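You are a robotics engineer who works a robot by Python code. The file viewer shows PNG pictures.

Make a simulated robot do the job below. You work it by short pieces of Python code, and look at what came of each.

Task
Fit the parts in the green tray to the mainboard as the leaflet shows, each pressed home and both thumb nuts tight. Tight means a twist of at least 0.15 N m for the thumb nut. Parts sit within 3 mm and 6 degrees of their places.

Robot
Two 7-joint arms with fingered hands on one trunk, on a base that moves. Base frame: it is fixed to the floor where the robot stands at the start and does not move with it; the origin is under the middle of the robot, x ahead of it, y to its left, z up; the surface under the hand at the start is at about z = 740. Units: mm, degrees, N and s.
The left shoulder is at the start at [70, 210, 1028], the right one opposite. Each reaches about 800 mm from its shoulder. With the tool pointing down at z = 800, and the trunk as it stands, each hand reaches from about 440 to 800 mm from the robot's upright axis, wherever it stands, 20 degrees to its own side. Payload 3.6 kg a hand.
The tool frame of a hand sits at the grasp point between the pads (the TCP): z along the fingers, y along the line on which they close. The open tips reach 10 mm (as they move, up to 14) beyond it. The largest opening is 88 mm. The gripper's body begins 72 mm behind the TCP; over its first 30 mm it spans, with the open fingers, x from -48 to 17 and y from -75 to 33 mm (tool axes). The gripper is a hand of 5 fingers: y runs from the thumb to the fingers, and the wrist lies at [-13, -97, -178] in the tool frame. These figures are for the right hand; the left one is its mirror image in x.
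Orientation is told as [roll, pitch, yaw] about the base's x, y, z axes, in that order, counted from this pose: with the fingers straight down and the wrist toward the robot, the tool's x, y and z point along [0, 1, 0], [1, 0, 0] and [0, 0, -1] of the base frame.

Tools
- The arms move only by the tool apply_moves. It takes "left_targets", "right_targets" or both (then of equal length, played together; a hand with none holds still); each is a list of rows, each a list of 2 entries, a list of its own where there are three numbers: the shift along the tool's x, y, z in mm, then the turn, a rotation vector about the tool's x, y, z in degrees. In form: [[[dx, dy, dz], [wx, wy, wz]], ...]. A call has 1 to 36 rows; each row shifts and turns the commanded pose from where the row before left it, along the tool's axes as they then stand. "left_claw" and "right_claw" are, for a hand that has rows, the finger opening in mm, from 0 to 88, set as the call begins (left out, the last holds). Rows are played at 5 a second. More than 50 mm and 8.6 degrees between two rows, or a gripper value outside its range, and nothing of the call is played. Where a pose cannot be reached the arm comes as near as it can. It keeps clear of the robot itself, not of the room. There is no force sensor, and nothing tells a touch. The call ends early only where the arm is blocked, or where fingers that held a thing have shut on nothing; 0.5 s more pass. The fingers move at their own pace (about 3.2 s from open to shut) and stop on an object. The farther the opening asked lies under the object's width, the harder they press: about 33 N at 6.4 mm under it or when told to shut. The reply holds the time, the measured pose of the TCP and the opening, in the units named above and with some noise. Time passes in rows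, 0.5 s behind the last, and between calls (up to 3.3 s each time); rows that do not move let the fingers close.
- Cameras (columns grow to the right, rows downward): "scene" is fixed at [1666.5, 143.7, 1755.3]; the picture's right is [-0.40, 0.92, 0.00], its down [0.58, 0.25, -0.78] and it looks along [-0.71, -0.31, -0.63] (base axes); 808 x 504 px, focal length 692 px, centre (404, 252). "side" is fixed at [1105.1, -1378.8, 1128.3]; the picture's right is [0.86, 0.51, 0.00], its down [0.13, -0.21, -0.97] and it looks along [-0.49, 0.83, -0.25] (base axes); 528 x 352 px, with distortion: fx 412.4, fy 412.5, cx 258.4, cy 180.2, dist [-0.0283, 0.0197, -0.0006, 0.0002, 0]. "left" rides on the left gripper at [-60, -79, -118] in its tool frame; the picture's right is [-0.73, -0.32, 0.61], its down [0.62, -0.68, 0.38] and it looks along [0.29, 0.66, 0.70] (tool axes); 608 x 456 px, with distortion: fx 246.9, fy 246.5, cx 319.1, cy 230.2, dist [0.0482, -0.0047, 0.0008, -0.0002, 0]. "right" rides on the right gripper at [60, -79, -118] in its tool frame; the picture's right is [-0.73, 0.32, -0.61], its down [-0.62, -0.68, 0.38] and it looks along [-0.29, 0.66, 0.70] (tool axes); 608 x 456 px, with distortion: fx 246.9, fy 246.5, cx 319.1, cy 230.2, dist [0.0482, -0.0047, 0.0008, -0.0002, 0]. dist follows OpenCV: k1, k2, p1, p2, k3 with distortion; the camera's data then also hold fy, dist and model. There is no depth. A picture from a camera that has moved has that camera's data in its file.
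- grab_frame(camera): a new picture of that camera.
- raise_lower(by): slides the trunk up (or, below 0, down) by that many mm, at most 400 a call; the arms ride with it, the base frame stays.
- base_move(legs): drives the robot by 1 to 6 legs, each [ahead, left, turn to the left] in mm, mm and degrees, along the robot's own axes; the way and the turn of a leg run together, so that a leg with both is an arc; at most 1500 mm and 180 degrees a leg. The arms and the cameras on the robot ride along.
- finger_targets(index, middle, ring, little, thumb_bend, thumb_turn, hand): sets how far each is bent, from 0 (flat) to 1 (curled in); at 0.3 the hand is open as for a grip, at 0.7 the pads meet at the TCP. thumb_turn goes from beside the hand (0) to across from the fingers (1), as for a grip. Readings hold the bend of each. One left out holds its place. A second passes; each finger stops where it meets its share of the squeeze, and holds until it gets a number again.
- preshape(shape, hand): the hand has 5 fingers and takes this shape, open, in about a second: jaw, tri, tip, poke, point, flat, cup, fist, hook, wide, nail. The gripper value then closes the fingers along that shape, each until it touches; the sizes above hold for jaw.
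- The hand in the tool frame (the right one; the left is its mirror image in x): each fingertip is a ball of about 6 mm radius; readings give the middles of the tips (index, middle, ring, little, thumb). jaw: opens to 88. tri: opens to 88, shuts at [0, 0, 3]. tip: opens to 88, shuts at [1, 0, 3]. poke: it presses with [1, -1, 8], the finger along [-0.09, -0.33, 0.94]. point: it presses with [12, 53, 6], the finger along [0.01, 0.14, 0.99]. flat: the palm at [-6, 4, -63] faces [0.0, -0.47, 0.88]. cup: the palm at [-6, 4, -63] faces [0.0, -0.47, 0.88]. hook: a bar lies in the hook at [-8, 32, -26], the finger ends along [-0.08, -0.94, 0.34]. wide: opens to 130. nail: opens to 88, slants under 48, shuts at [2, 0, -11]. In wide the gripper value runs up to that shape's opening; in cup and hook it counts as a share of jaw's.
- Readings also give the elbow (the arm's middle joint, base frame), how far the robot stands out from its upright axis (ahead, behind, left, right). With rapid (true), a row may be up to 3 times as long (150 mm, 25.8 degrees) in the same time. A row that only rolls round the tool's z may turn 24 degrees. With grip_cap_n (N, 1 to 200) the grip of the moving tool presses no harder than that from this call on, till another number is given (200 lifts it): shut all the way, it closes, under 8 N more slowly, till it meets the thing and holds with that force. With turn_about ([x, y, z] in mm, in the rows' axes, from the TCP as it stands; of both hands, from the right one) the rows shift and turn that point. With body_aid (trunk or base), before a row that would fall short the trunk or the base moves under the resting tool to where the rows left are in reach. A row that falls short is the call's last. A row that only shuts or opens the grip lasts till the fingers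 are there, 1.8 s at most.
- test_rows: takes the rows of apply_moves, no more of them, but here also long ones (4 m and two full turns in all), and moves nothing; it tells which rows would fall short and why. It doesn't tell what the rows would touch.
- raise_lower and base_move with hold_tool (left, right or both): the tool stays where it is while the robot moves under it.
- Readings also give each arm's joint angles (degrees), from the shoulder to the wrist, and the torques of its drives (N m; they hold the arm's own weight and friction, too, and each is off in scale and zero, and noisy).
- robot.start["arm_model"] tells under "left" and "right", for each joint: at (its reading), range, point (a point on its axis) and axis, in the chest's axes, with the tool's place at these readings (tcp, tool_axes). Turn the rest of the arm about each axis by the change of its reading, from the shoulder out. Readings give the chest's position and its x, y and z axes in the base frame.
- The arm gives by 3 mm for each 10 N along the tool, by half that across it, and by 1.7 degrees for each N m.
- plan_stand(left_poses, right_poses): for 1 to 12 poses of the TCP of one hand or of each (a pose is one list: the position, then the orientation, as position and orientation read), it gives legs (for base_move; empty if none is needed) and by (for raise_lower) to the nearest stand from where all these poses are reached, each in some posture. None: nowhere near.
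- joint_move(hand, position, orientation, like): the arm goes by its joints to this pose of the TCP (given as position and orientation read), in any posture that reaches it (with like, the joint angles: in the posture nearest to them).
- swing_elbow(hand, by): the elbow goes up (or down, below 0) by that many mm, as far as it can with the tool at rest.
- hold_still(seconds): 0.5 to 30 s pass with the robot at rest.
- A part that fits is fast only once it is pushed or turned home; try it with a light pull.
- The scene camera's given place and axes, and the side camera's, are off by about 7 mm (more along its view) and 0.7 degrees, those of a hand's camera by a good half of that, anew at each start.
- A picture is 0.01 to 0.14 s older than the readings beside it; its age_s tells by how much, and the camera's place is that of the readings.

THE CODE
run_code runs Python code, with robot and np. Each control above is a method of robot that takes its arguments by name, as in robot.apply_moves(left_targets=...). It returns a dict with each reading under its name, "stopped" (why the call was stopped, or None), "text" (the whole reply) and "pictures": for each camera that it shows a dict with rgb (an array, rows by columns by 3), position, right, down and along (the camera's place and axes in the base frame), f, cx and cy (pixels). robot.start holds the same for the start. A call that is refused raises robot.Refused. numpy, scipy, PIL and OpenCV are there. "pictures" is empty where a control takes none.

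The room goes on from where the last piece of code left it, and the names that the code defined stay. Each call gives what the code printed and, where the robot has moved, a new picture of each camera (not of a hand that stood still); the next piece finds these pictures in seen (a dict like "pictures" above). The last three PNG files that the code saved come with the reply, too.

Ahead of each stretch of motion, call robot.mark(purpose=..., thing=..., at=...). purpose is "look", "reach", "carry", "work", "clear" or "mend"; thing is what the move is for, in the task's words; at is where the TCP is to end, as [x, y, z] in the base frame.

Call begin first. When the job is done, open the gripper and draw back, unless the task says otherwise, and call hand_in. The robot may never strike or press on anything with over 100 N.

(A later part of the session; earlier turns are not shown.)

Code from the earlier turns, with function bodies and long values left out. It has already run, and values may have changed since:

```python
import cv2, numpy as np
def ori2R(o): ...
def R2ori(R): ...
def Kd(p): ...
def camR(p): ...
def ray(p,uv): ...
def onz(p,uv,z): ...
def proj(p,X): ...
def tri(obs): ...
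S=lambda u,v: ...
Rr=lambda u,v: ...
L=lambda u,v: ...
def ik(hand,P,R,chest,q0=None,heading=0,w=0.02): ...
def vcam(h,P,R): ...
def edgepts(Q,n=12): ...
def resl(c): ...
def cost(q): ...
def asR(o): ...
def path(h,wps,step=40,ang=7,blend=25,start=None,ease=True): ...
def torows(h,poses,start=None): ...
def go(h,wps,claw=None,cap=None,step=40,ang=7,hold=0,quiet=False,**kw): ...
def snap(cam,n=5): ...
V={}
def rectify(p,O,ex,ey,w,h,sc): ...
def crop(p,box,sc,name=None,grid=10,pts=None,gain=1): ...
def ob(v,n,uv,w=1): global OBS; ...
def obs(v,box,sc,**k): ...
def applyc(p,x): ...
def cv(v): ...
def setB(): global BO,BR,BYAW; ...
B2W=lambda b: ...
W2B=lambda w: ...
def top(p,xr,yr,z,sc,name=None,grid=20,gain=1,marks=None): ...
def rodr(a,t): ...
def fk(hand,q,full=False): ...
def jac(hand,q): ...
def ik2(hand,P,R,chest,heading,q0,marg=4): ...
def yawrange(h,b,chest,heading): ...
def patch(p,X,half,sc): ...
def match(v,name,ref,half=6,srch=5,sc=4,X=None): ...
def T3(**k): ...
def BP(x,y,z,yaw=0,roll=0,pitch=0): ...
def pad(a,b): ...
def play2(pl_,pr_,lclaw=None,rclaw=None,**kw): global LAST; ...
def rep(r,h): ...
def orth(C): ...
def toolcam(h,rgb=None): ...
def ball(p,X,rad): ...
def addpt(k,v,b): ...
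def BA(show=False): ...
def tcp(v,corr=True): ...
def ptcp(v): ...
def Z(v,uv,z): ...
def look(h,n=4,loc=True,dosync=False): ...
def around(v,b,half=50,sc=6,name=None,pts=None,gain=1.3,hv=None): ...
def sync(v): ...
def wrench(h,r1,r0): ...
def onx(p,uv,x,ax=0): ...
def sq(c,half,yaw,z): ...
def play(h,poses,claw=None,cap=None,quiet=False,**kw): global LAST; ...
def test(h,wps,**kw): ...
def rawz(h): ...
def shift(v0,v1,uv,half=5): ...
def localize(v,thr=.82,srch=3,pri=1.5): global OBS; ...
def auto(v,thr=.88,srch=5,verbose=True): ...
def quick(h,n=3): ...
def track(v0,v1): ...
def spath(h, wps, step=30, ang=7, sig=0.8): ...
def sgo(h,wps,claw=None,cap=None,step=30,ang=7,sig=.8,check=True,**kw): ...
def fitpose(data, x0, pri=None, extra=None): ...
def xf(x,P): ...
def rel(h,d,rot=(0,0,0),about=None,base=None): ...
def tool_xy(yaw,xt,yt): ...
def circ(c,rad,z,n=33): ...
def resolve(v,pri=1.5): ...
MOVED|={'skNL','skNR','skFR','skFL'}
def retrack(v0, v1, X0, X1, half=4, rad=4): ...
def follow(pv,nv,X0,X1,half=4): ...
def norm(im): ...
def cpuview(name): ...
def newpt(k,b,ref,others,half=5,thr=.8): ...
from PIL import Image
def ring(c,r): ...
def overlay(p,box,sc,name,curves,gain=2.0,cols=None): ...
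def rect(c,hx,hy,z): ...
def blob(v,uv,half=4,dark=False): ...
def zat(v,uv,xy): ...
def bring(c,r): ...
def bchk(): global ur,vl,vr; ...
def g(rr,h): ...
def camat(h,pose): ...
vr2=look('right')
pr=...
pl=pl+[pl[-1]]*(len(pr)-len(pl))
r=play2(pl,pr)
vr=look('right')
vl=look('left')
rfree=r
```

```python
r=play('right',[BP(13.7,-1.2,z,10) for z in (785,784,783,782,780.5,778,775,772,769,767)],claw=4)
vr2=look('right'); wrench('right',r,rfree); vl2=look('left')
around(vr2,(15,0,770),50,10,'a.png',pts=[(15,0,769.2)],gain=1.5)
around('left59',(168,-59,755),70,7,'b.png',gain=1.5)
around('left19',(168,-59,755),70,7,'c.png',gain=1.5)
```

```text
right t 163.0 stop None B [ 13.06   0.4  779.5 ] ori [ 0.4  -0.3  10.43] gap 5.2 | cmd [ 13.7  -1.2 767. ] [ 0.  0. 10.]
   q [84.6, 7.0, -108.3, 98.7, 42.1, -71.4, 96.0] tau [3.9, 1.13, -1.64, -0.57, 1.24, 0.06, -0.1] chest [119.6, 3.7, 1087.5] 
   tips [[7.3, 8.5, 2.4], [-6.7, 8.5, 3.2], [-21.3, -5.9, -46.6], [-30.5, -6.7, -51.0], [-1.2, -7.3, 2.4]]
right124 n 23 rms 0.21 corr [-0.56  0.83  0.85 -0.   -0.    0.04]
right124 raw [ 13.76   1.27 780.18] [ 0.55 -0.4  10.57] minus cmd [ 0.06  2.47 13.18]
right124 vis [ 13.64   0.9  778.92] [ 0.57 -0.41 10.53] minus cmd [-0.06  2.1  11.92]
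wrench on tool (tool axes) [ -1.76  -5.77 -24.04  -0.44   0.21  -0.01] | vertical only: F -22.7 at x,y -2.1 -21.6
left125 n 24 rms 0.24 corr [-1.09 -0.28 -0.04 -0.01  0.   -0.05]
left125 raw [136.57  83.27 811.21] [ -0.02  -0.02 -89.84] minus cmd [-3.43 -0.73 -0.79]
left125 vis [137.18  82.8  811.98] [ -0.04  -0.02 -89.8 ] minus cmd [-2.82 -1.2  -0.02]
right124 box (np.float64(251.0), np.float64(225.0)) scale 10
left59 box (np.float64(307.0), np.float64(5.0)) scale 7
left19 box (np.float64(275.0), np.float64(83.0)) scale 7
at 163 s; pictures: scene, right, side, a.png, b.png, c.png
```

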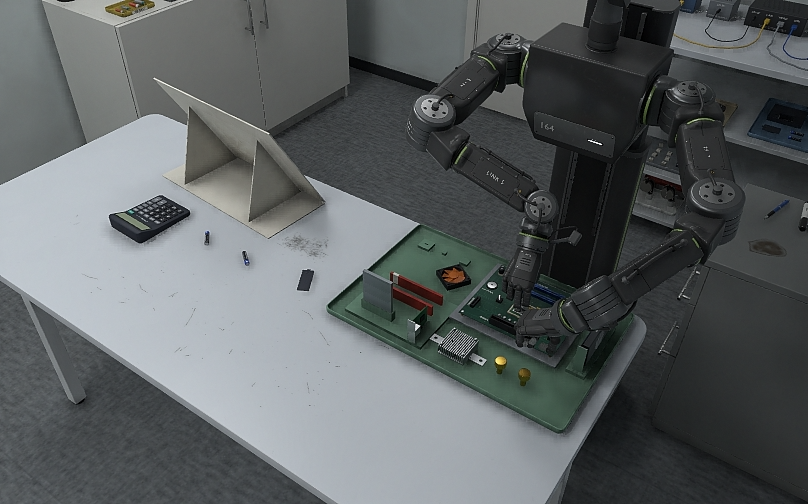

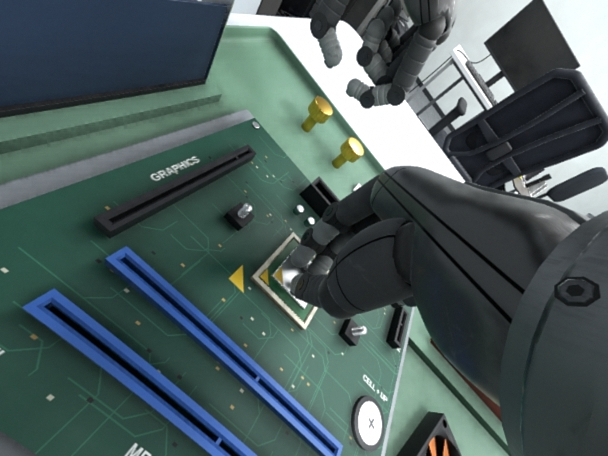

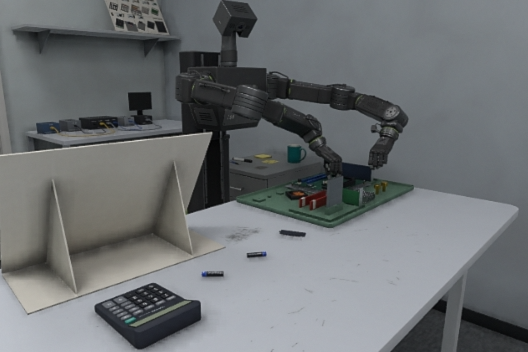

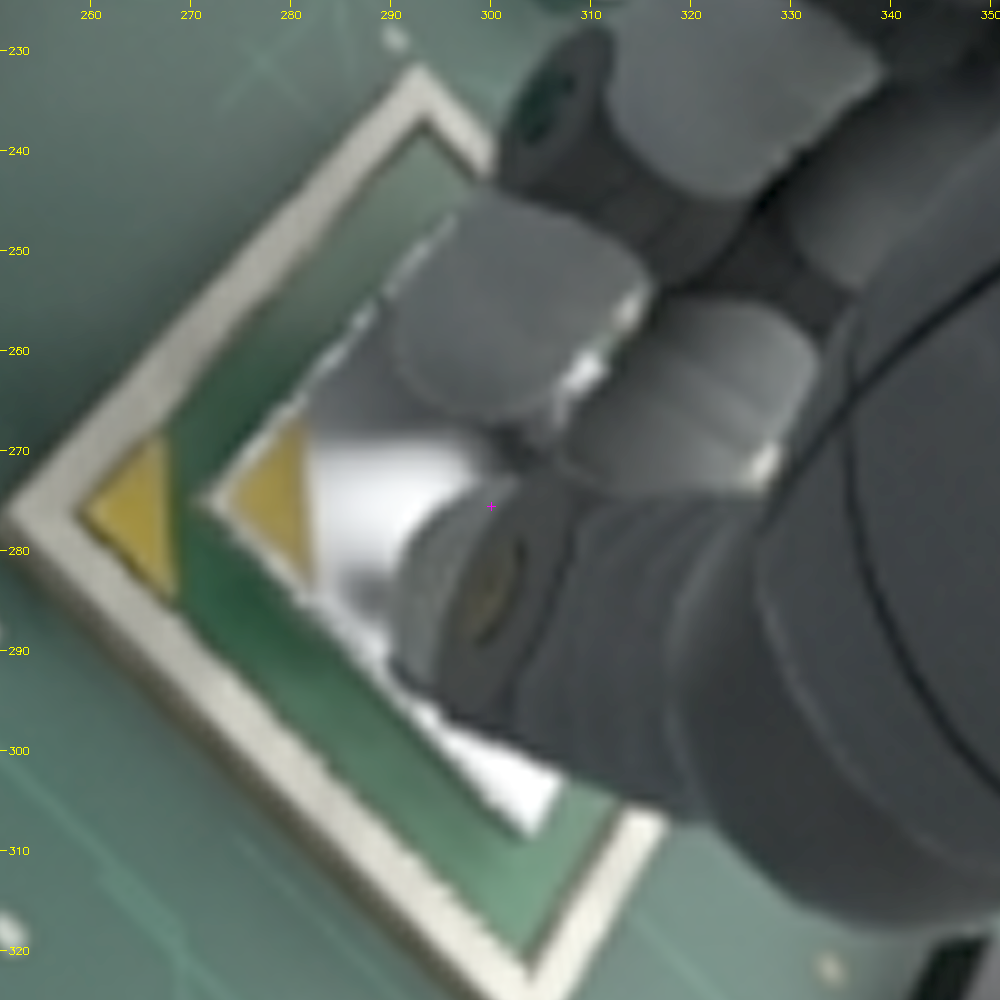

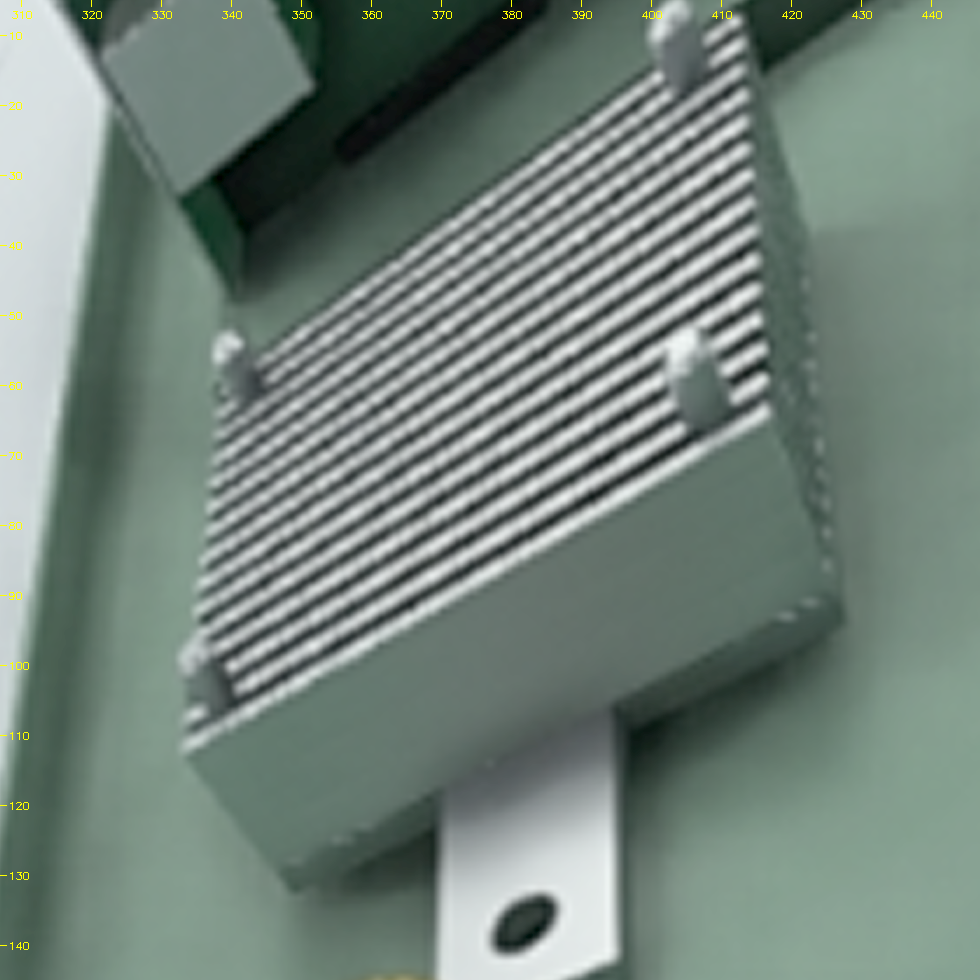

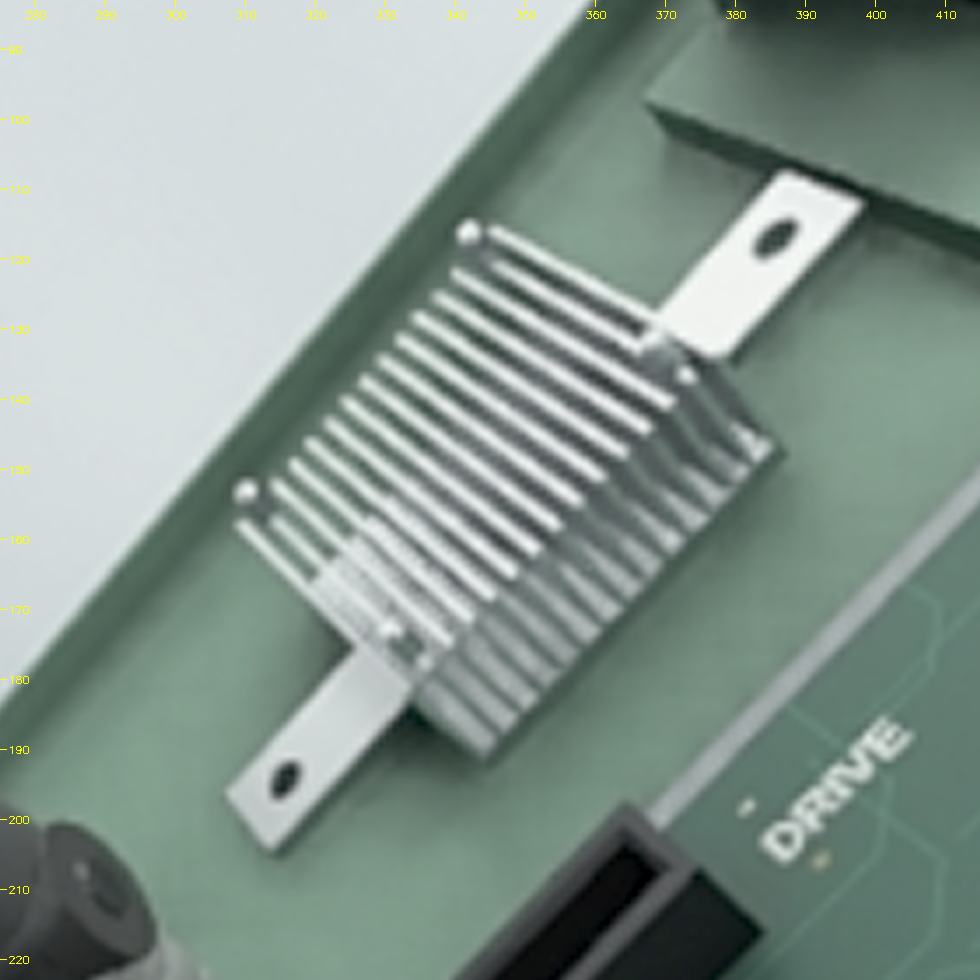

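```python
for n,a,b in [('pFR',(339.5,54.3),(342,116)),('pFL',(334.5,99),(310,153)),('pNL',(404.5,54.3),(330.5,172.5)),('pNR',(402,8),(367.5,132)),('cNL',(417,63.8),(333.5,181)),('cFL',(333,112),(308.5,158)),('hole',(381.7,137),(315.8,194.2)),('bNL',(427.5,93.5),(344.5,191.5))]:
    print(n,T3(left59=a,left19=b))
around('right122',(15,52,775),25,16,'a.png',gain=1.8)
around('left120',(15,52,775),25,16,'b.png',gain=1.8)
around('right122',(15,-52,775),25,16,'c.png',gain=1.8)
around('left120',(15,-52,775),25,16,'d.png',gain=1.8)
def hcat(fs,name):
    ims=[np.array(Image.open(f).convert('RGB')) for f in fs]; H=max(i.shape[0] for i in ims)
    Image.fromarray(np.hstack([np.pad(i,((0,H-i.shape[0]),(0,4),(0,0))) for i in ims])).save(name)
hcat(['a.png','b.png'],'e.png'); hcat(['c.png','d.png'],'f.png')
```

```text
pFR (array([191.82, -83.58, 771.11]), np.float64(0.1))
pFL (array([192.4 , -34.83, 771.09]), np.float64(0.3))
pNL (array([143.38, -34.53, 771.88]), np.float64(0.1))
pNR (array([143.35, -82.14, 771.44]), np.float64(0.2))
cNL (array([138.94, -30.61, 765.61]), np.float64(0.7))
cFL (array([196.5 , -29.91, 766.06]), np.float64(0.1))
hole (array([168.28,  -7.08, 747.31]), np.float64(0.3))
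bNL (array([139.44, -30.11, 744.88]), np.float64(1.3))
right122 box (np.float64(212.0), np.float64(191.0)) scale 16
left120 box (np.float64(356.0), np.float64(262.0)) scale 16
right122 box (np.float64(323.0), np.float64(307.0)) scale 16
left120 box (np.float64(303.0), np.float64(168.0)) scale 16
at 163 s; pictures: d.png, e.png, f.png
```

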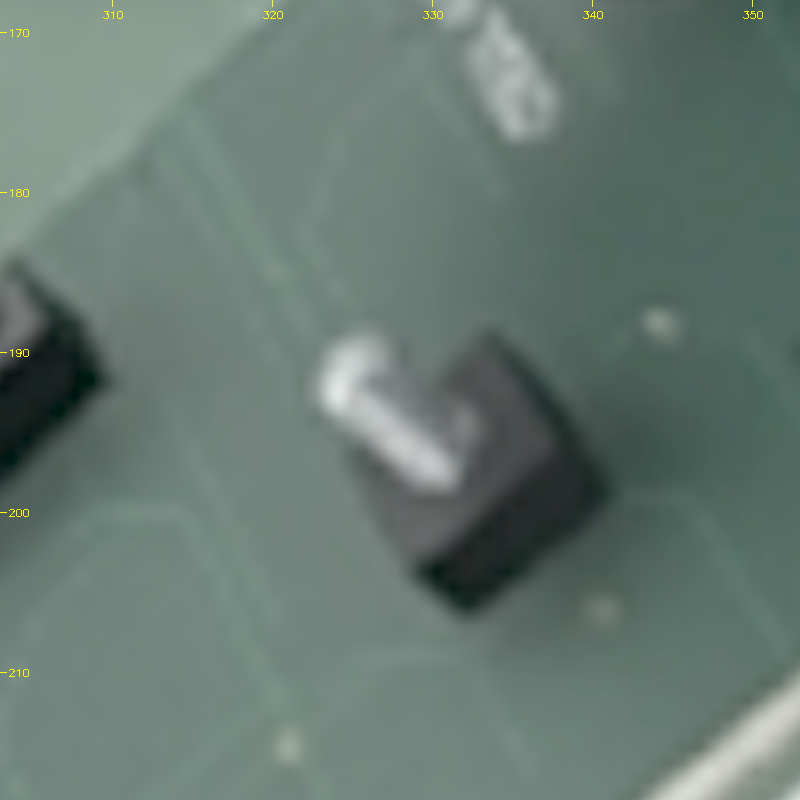

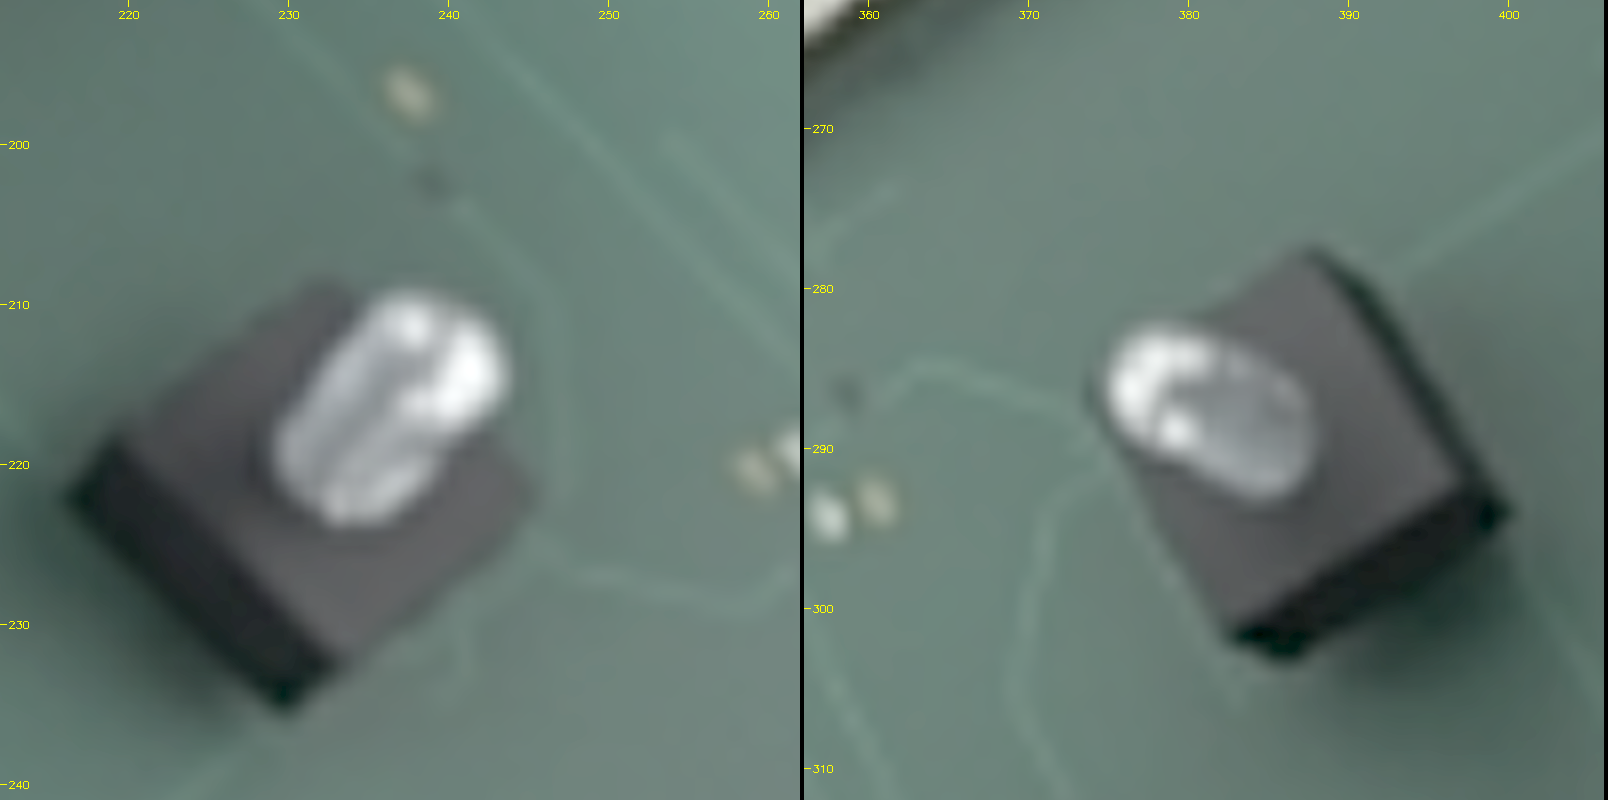

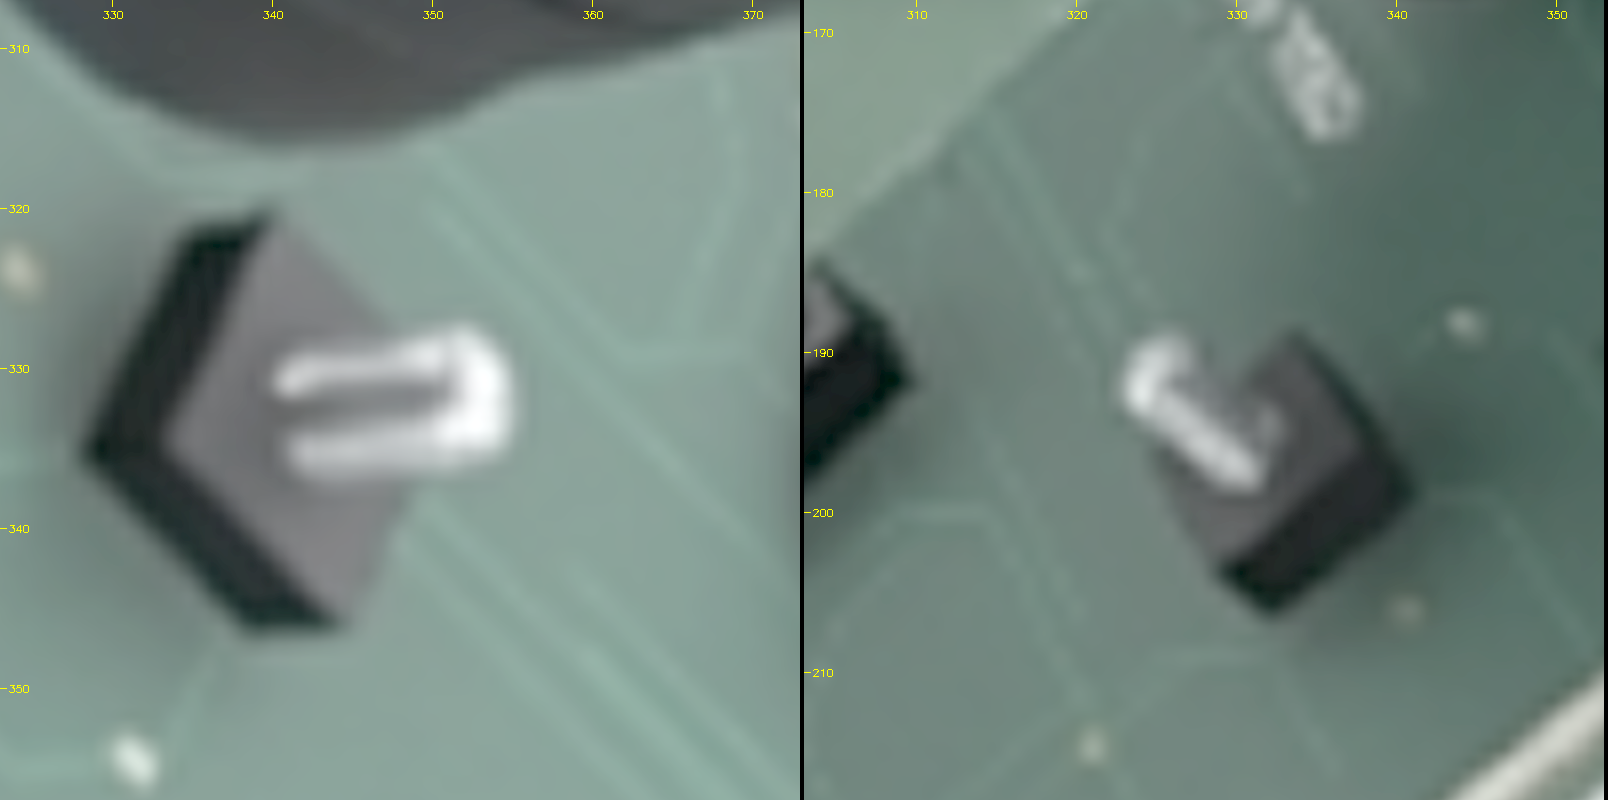

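```python
print('L tip',T3(right122=(239.0,213.8),left120=(379.0,286.4)))
print('L base',T3(right122=(233.6,219.3),left120=(383.8,289.3)))
print('L blk NL',T3(right122=(219.3,218.5),left120=(397.3,291.8)))
print('L blk NR',T3(right122=(233.3,232.8),left120=(387.3,277.4)))
print('L blk FL',T3(right122=(232,208.2),left120=(382.6,301.8)))
print('R tip',T3(right122=(350.6,332.3),left120=(326.0,192.0)))
print('R blk NL',T3(right122=(332.8,334.5),left120=(338,196)))
print('R blk NR',T3(right122=(344.8,346.5),left120=(333.7,188.5)))
print('R blk FL',T3(right122=(340,319.8),left120=(328.7,203.6)))
for uv in [(377,139),(386.6,134.6),(380,134),(383.5,140)]: print(Z('left59',uv,747.4))
```

```text
L tip (array([ 14.99,  52.12, 778.29]), np.float64(0.2))
L base (array([ 15.05,  52.15, 770.49]), np.float64(0.2))
L blk NL (array([  8.73,  57.74, 769.55]), np.float64(0.3))
L blk NR (array([  9.18,  46.11, 769.17]), np.float64(0.3))
L blk FL (array([ 20.2 ,  58.2 , 769.76]), np.float64(0.0))
R tip (array([ 14.99, -52.6 , 777.  ]), np.float64(0.2))
R blk NL (array([  8.92, -45.85, 769.49]), np.float64(0.3))
R blk NR (array([  8.82, -57.68, 769.7 ]), np.float64(0.0))
R blk FL (array([ 19.97, -45.23, 770.68]), np.float64(0.0))
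[171.38  -6.81 747.4 ]
[164.68  -6.96 747.4 ]
[169.25 -10.08 747.4 ]
[166.83  -3.46 747.4 ]
at 163 s; pictures: none, as the robot has not moved
```

```python
robot.mark(purpose='reach',thing='heat sink',at=B2W(np.array([167.8,-58.9,760])).tolist())
r=play('right',[BP(13.7,-1.2,z,10) for z in (773,783,797)],quiet=True)
r=sgo('right',[BP(25,-10,812,9),BP(140,-58,812,0),BP(167,-59.5,788,-0.6)],claw=74,cap=20,step=28)
vr=look('right'); vl=look('left'); rfree=r
around(vr,(168,-50,760),90,6,'a.png',pts=[(168.3,-7.05,747.4),(143.4,-34.5,771.5),(143.4,-82.6,771.5),(192.4,-34.8,771.2)],gain=1.5)
around(vl,(15,0,770),50,10,'b.png',pts=[(15,0,769.2)],gain=1.5)
```

```text
right t 166.4 stop None B [165.91 -57.81 790.9 ] ori [ 0.1   0.4  -0.37] gap 75.3 | cmd [167.  -59.5 788. ] [ 0.   0.  -0.6]
   q [84.3, 6.1, -104.4, 67.3, 53.1, -60.4, 77.0] tau [15.43, -0.85, 4.88, 0.36, -0.36, 0.2, 0.13] chest [123.6, 3.8, 1087.5] 
   tips [[6.6, 42.7, 2.5], [-6.7, 43.1, 3.1], [-21.3, -5.9, -46.6], [-30.5, -6.7, -51.0], [0.3, -44.4, 2.7]]
right126 n 2 rms 0.13 corr [ 0.33  1.19  1.45 -0.04  0.04  0.01]
right126 raw [166.96 -56.11 790.29] [ 0.2   0.29 -0.37] minus cmd [-0.04  3.39  2.29]
right126 vis [167.15 -57.63 789.05] [ 0.17  0.29 -0.41] minus cmd [0.15 1.87 1.05]
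left127 n 30 rms 0.25 corr [-1.01  0.14 -0.09  0.04  0.13  0.06]
left127 raw [138.46  83.57 810.56] [ -0.06  -0.08 -89.7 ] minus cmd [-1.54 -0.43 -1.44]
left127 vis [138.97  83.42 811.02] [ -0.12  -0.01 -89.82] minus cmd [-1.03 -0.58 -0.98]
right126 box (np.float64(184.0), np.float64(186.0)) scale 6
left127 box (np.float64(384.0), np.float64(62.0)) scale 10
at 166 s; pictures: scene, right, side, a.png, b.png
```

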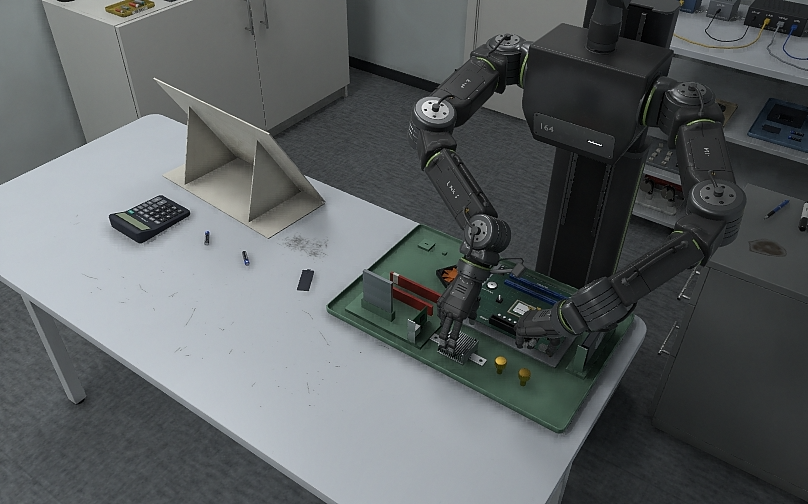

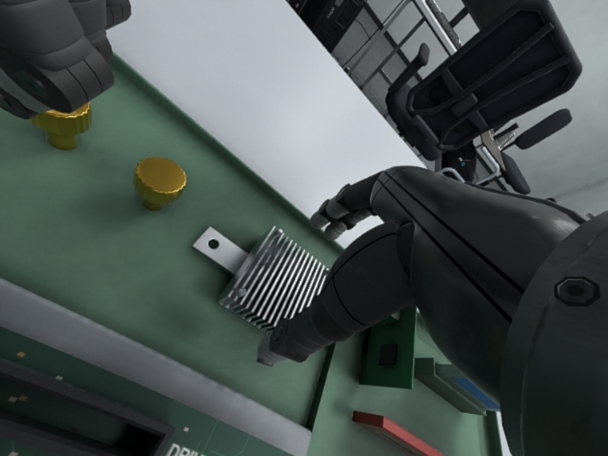

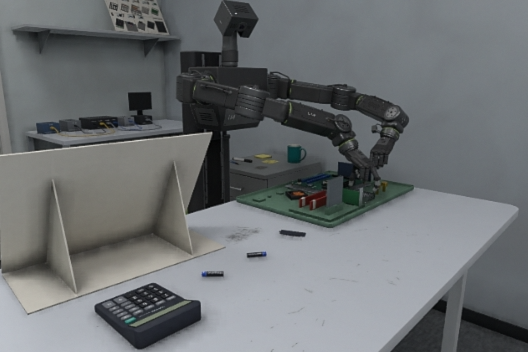

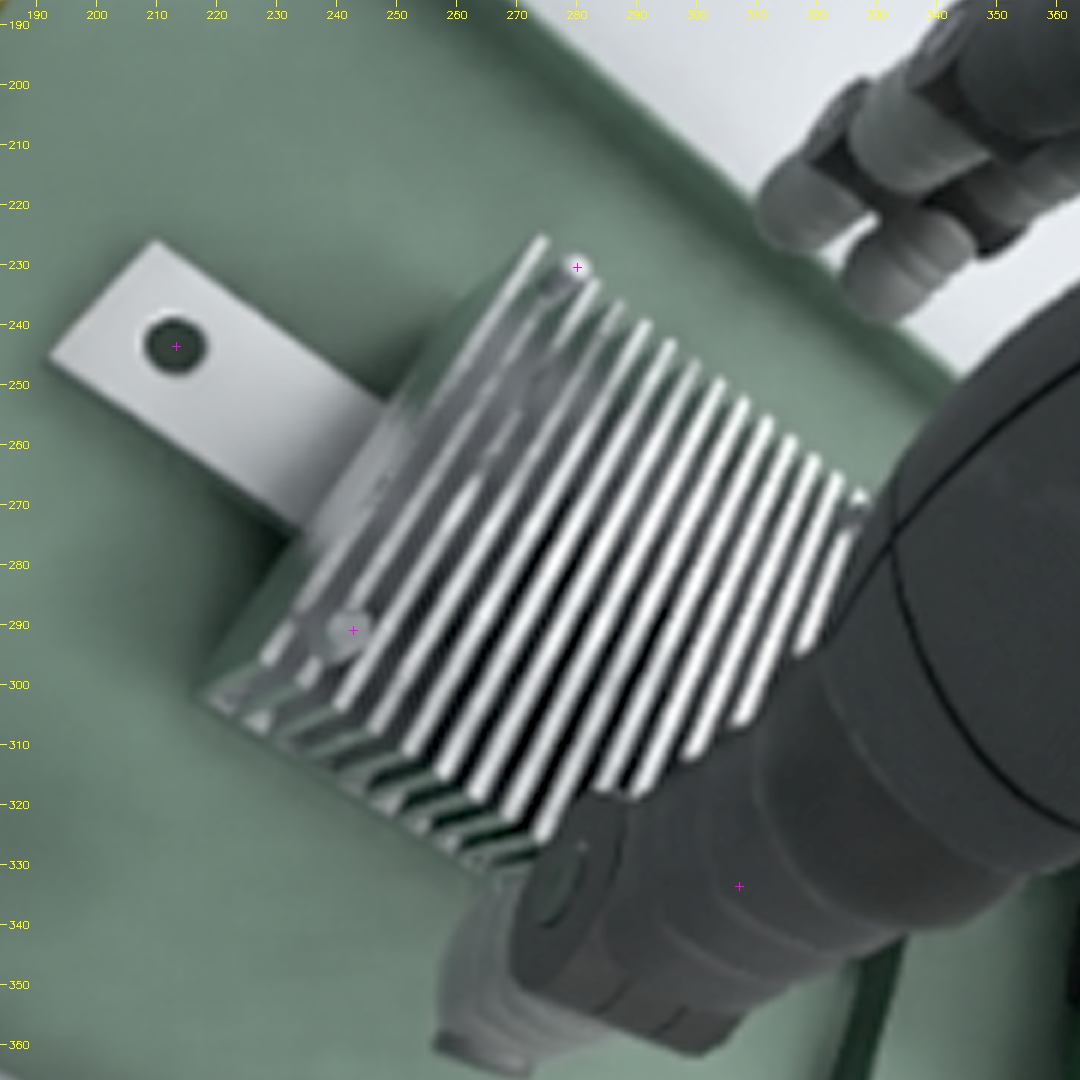

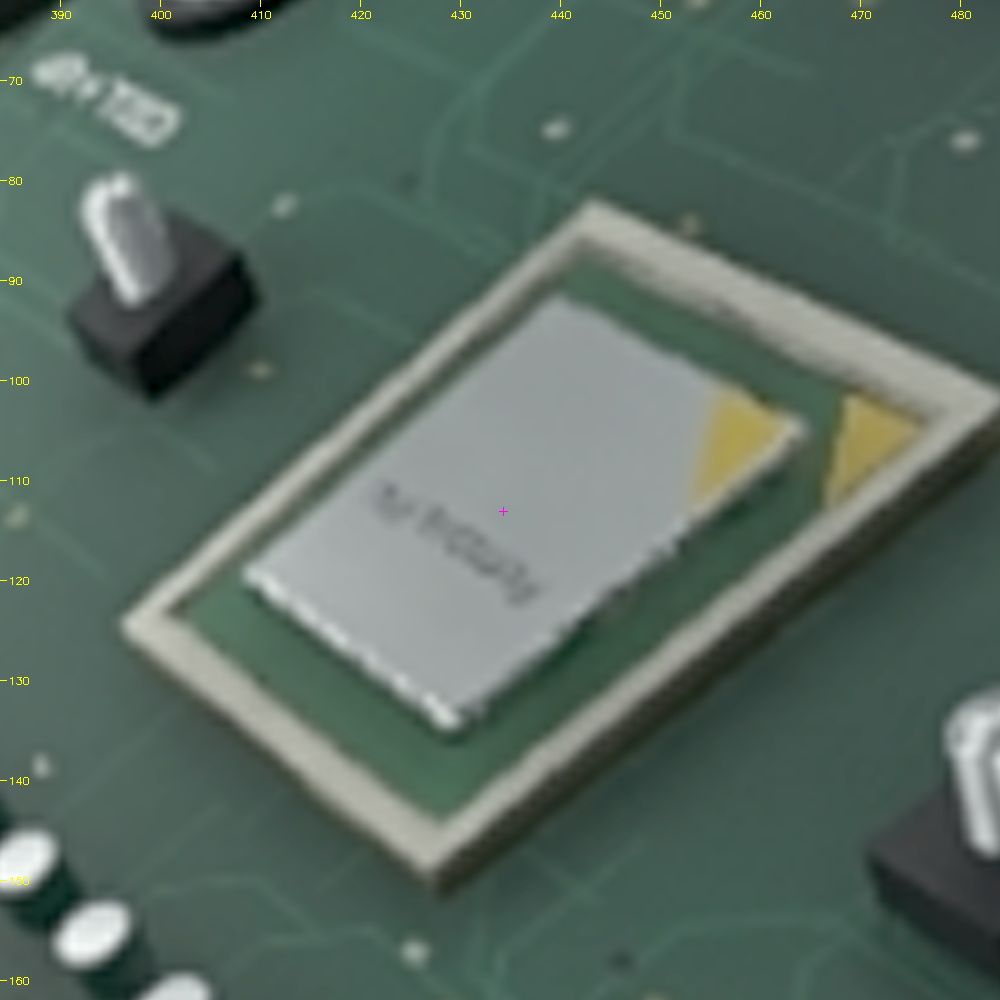

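```python
for uv,z in [((192,245.2),747.4),((210,225.7),747.4),((213.2,243.6),747.4),((274.5,225),765.7),((228.3,296.2),765.7),((242.3,291.3),771.3),((280,230.3),771.3),((327.3,268.6),771.3)]: print(Z(vr,uv,z))
vs0=vr
r=play('right',[rel('right',(1.0,-1.1,-6)),rel('right',(1.1,-1.2,-15)),rel('right',(1.1,-1.2,-24)),rel('right',(1.1,-1.2,-29))],claw=66,quiet=True)
r=play('right',[rel('right',(0,0,0))]*7,claw=40,cap=20)
vr=quick('right')
crop(V[vr],(190,170,370,350),6,'a.png',gain=1.5)
```

```text
[159.55   2.05 747.4 ]
[177.46   1.89 747.4 ]
[168.28  -6.94 747.4 ]
[197.29 -30.52 765.7 ]
[138.93 -30.42 765.7 ]
[143.19 -34.38 771.3 ]
[192.4 -34.6 771.3]
[191.8  -80.15 771.3 ]
right t 170.6 stop None B [166.07 -59.01 760.4 ] ori [ 0.    0.2  -0.47] gap 50.8 | cmd [168.1 -60.7 759. ] [ 0.   0.  -0.6]
   q [81.0, 5.1, -105.1, 64.2, 50.6, -57.9, 77.4] tau [16.19, 0.1, 4.61, 0.71, -0.36, -0.05, 0.1] chest [123.7, 3.8, 1087.5] 
   tips [[7.4, 32.0, 3.2], [-8.0, 31.8, 3.2], [-21.4, -5.6, -54.2], [-30.9, -5.6, -58.8], [-0.1, -33.2, 3.1]]
at 171 s; pictures: scene, right, side, a.png
```

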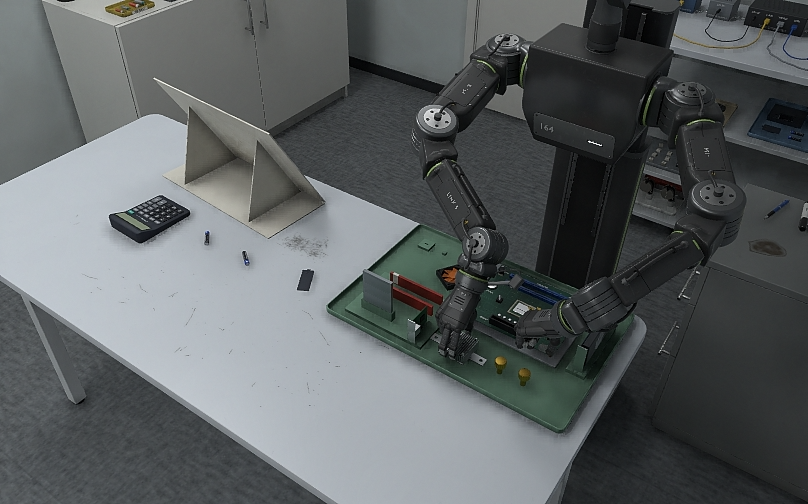

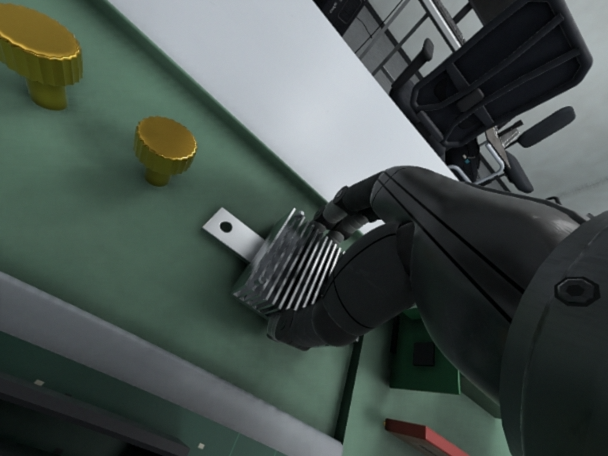

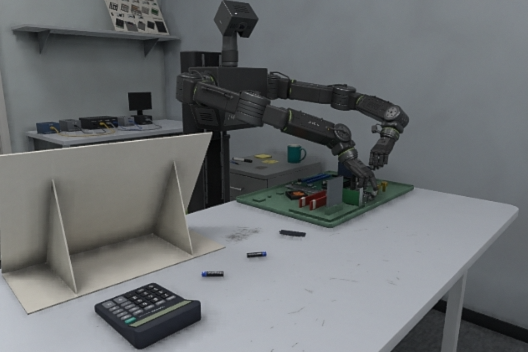

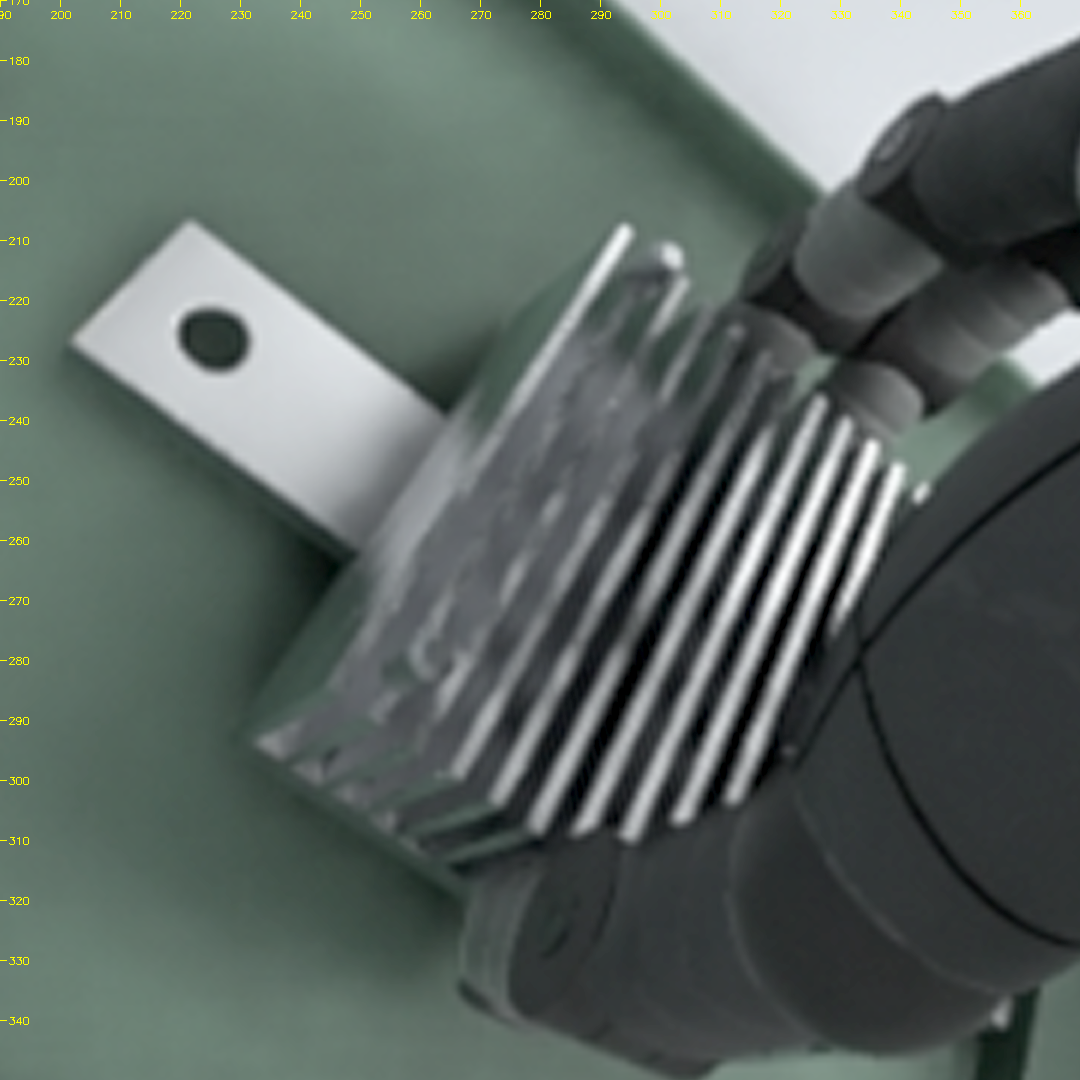

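```python
MOVED|={'hsL','hsR'}
vg=vr
robot.mark(purpose='carry',thing='heat sink',at=B2W(np.array([15,0,786])).tolist())
r=play('right',[rel('right',(0,0,3)),rel('right',(0,0,9)),rel('right',(0,0,18)),rel('right',(0,0,28))])
vr=quick('right')
sh=[shift(vg,vr,uv,5) for uv in [(226,227),(294,208),(326,238)]]; print(sh)
if all(abs(s[0])<4 and abs(s[1])<4 and s[2]>0.7 for s in sh):
    r=sgo('right',[BP(160,-60,810,-0.5),BP(110,-45,813,-0.3),BP(30,-4,812,0),BP(14,-1.2,802,0)],step=24)
    vr=look('right'); vl=look('left'); rfree=r
    crop(V[vl],(350,30,530,190),6,'b.png',gain=1.5)
crop(V[vr],(180,170,360,350),6,'a.png',gain=1.5)
```

```text
right t 171.8 stop None B [167.18 -57.53 789.2 ] ori [ 0.    0.1  -0.47] gap 50.8 | cmd [168.1 -60.7 787. ] [ 0.   0.  -0.6]
   q [84.5, 6.2, -104.7, 67.2, 53.3, -60.0, 77.0] tau [16.7, 0.0, 5.5, 0.61, -0.28, 0.1, 0.05] chest [123.6, 3.8, 1087.3] 
   tips [[7.4, 32.0, 3.2], [-8.0, 31.8, 3.2], [-21.4, -5.6, -54.2], [-30.9, -5.6, -58.8], [-0.1, -33.2, 3.1]]
[(np.float64(0.1), np.float64(0.3), 0.91), (np.float64(-2.1), np.float64(3.4), 0.63), (np.float64(0.0), np.float64(0.2), 0.95)]
at 172 s; pictures: scene, right, side, a.png
```

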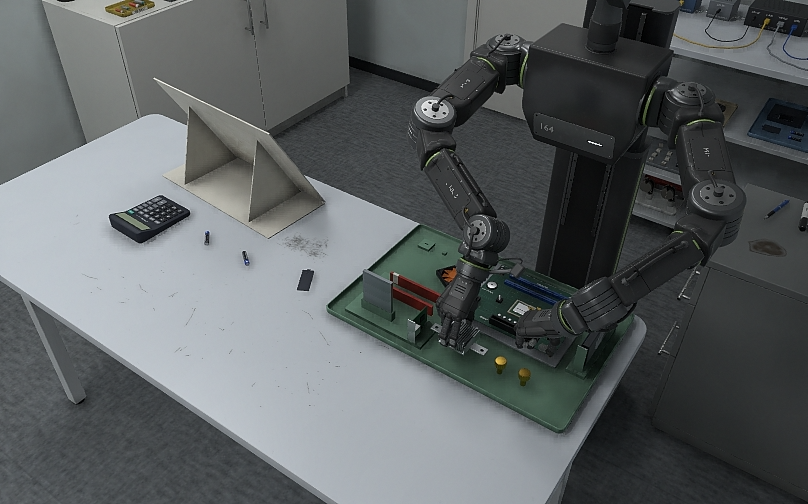

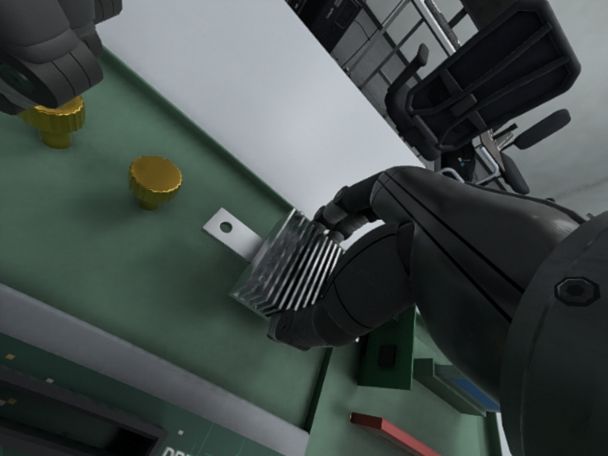

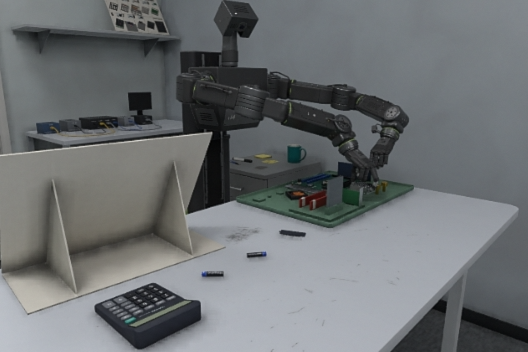

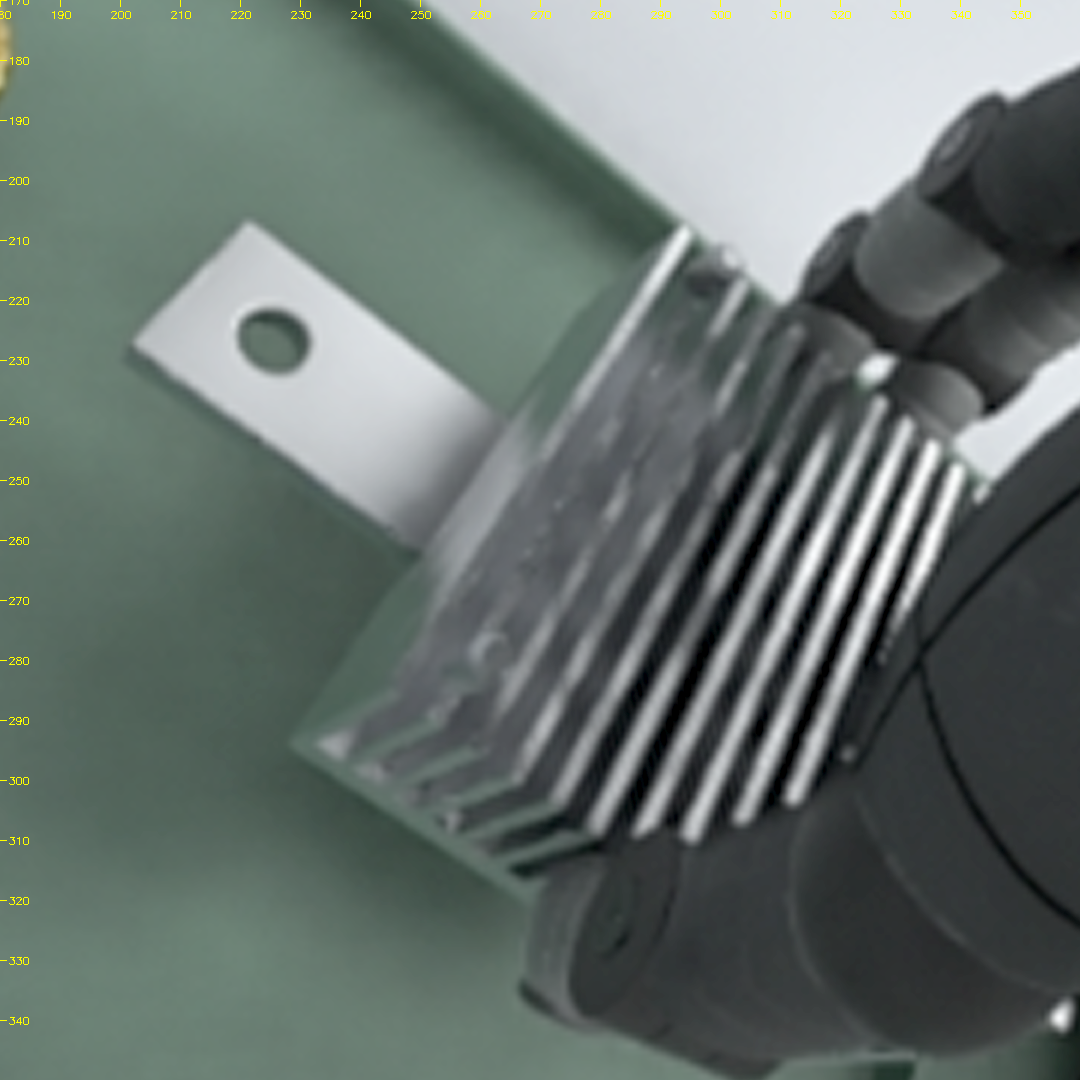

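```python
r=sgo('right',[BP(160,-60,810,-0.5),BP(110,-45,813,-0.3),BP(30,-4,812,0),BP(14,-1.2,800,0)],step=24)
vr=look('right'); vl=look('left'); rfree=r
crop(V[vl],(350,20,530,180),6,'b.png',gain=1.5)
crop(V[vr],(180,170,360,350),6,'a.png',gain=1.5)
```

```text
right t 174.2 stop None B [ 12.86  -0.57 803.  ] ori [0.1  0.   0.13] gap 51.1 | cmd [ 14.   -1.2 800. ] [ 0.  0. -0.]
   q [95.9, 1.4, -115.2, 98.9, 53.2, -72.7, 110.1] tau [13.99, 0.03, 5.41, 0.39, -0.36, -0.07, 0.09] chest [123.4, 4.1, 1086.8] 
   tips [[7.4, 32.0, 3.2], [-8.0, 31.8, 3.2], [-21.4, -5.6, -54.2], [-30.9, -5.6, -58.8], [-0.1, -33.2, 3.1]]
right130 n 12 rms 0.17 corr [-0.23 -0.94  1.77  0.04 -0.01  0.05]
right130 raw [ 13.09  -0.86 802.93] [0.27 0.06 0.07] minus cmd [-0.91  0.34  2.93]
right130 vis [ 14.88  -0.52 801.92] [0.32 0.02 0.06] minus cmd [0.88 0.68 1.92]
left131 n 15 rms 0.24 corr [-0.65  0.07 -0.1   0.01  0.04  0.05]
left131 raw [138.4   83.64 810.36] [ -0.08  -0.1  -89.7 ] minus cmd [-1.6  -0.36 -1.64]
left131 vis [138.82  83.55 810.76] [ -0.07  -0.07 -89.76] minus cmd [-1.18 -0.45 -1.24]
at 174 s; pictures: scene, right, side, b.png, a.png
```

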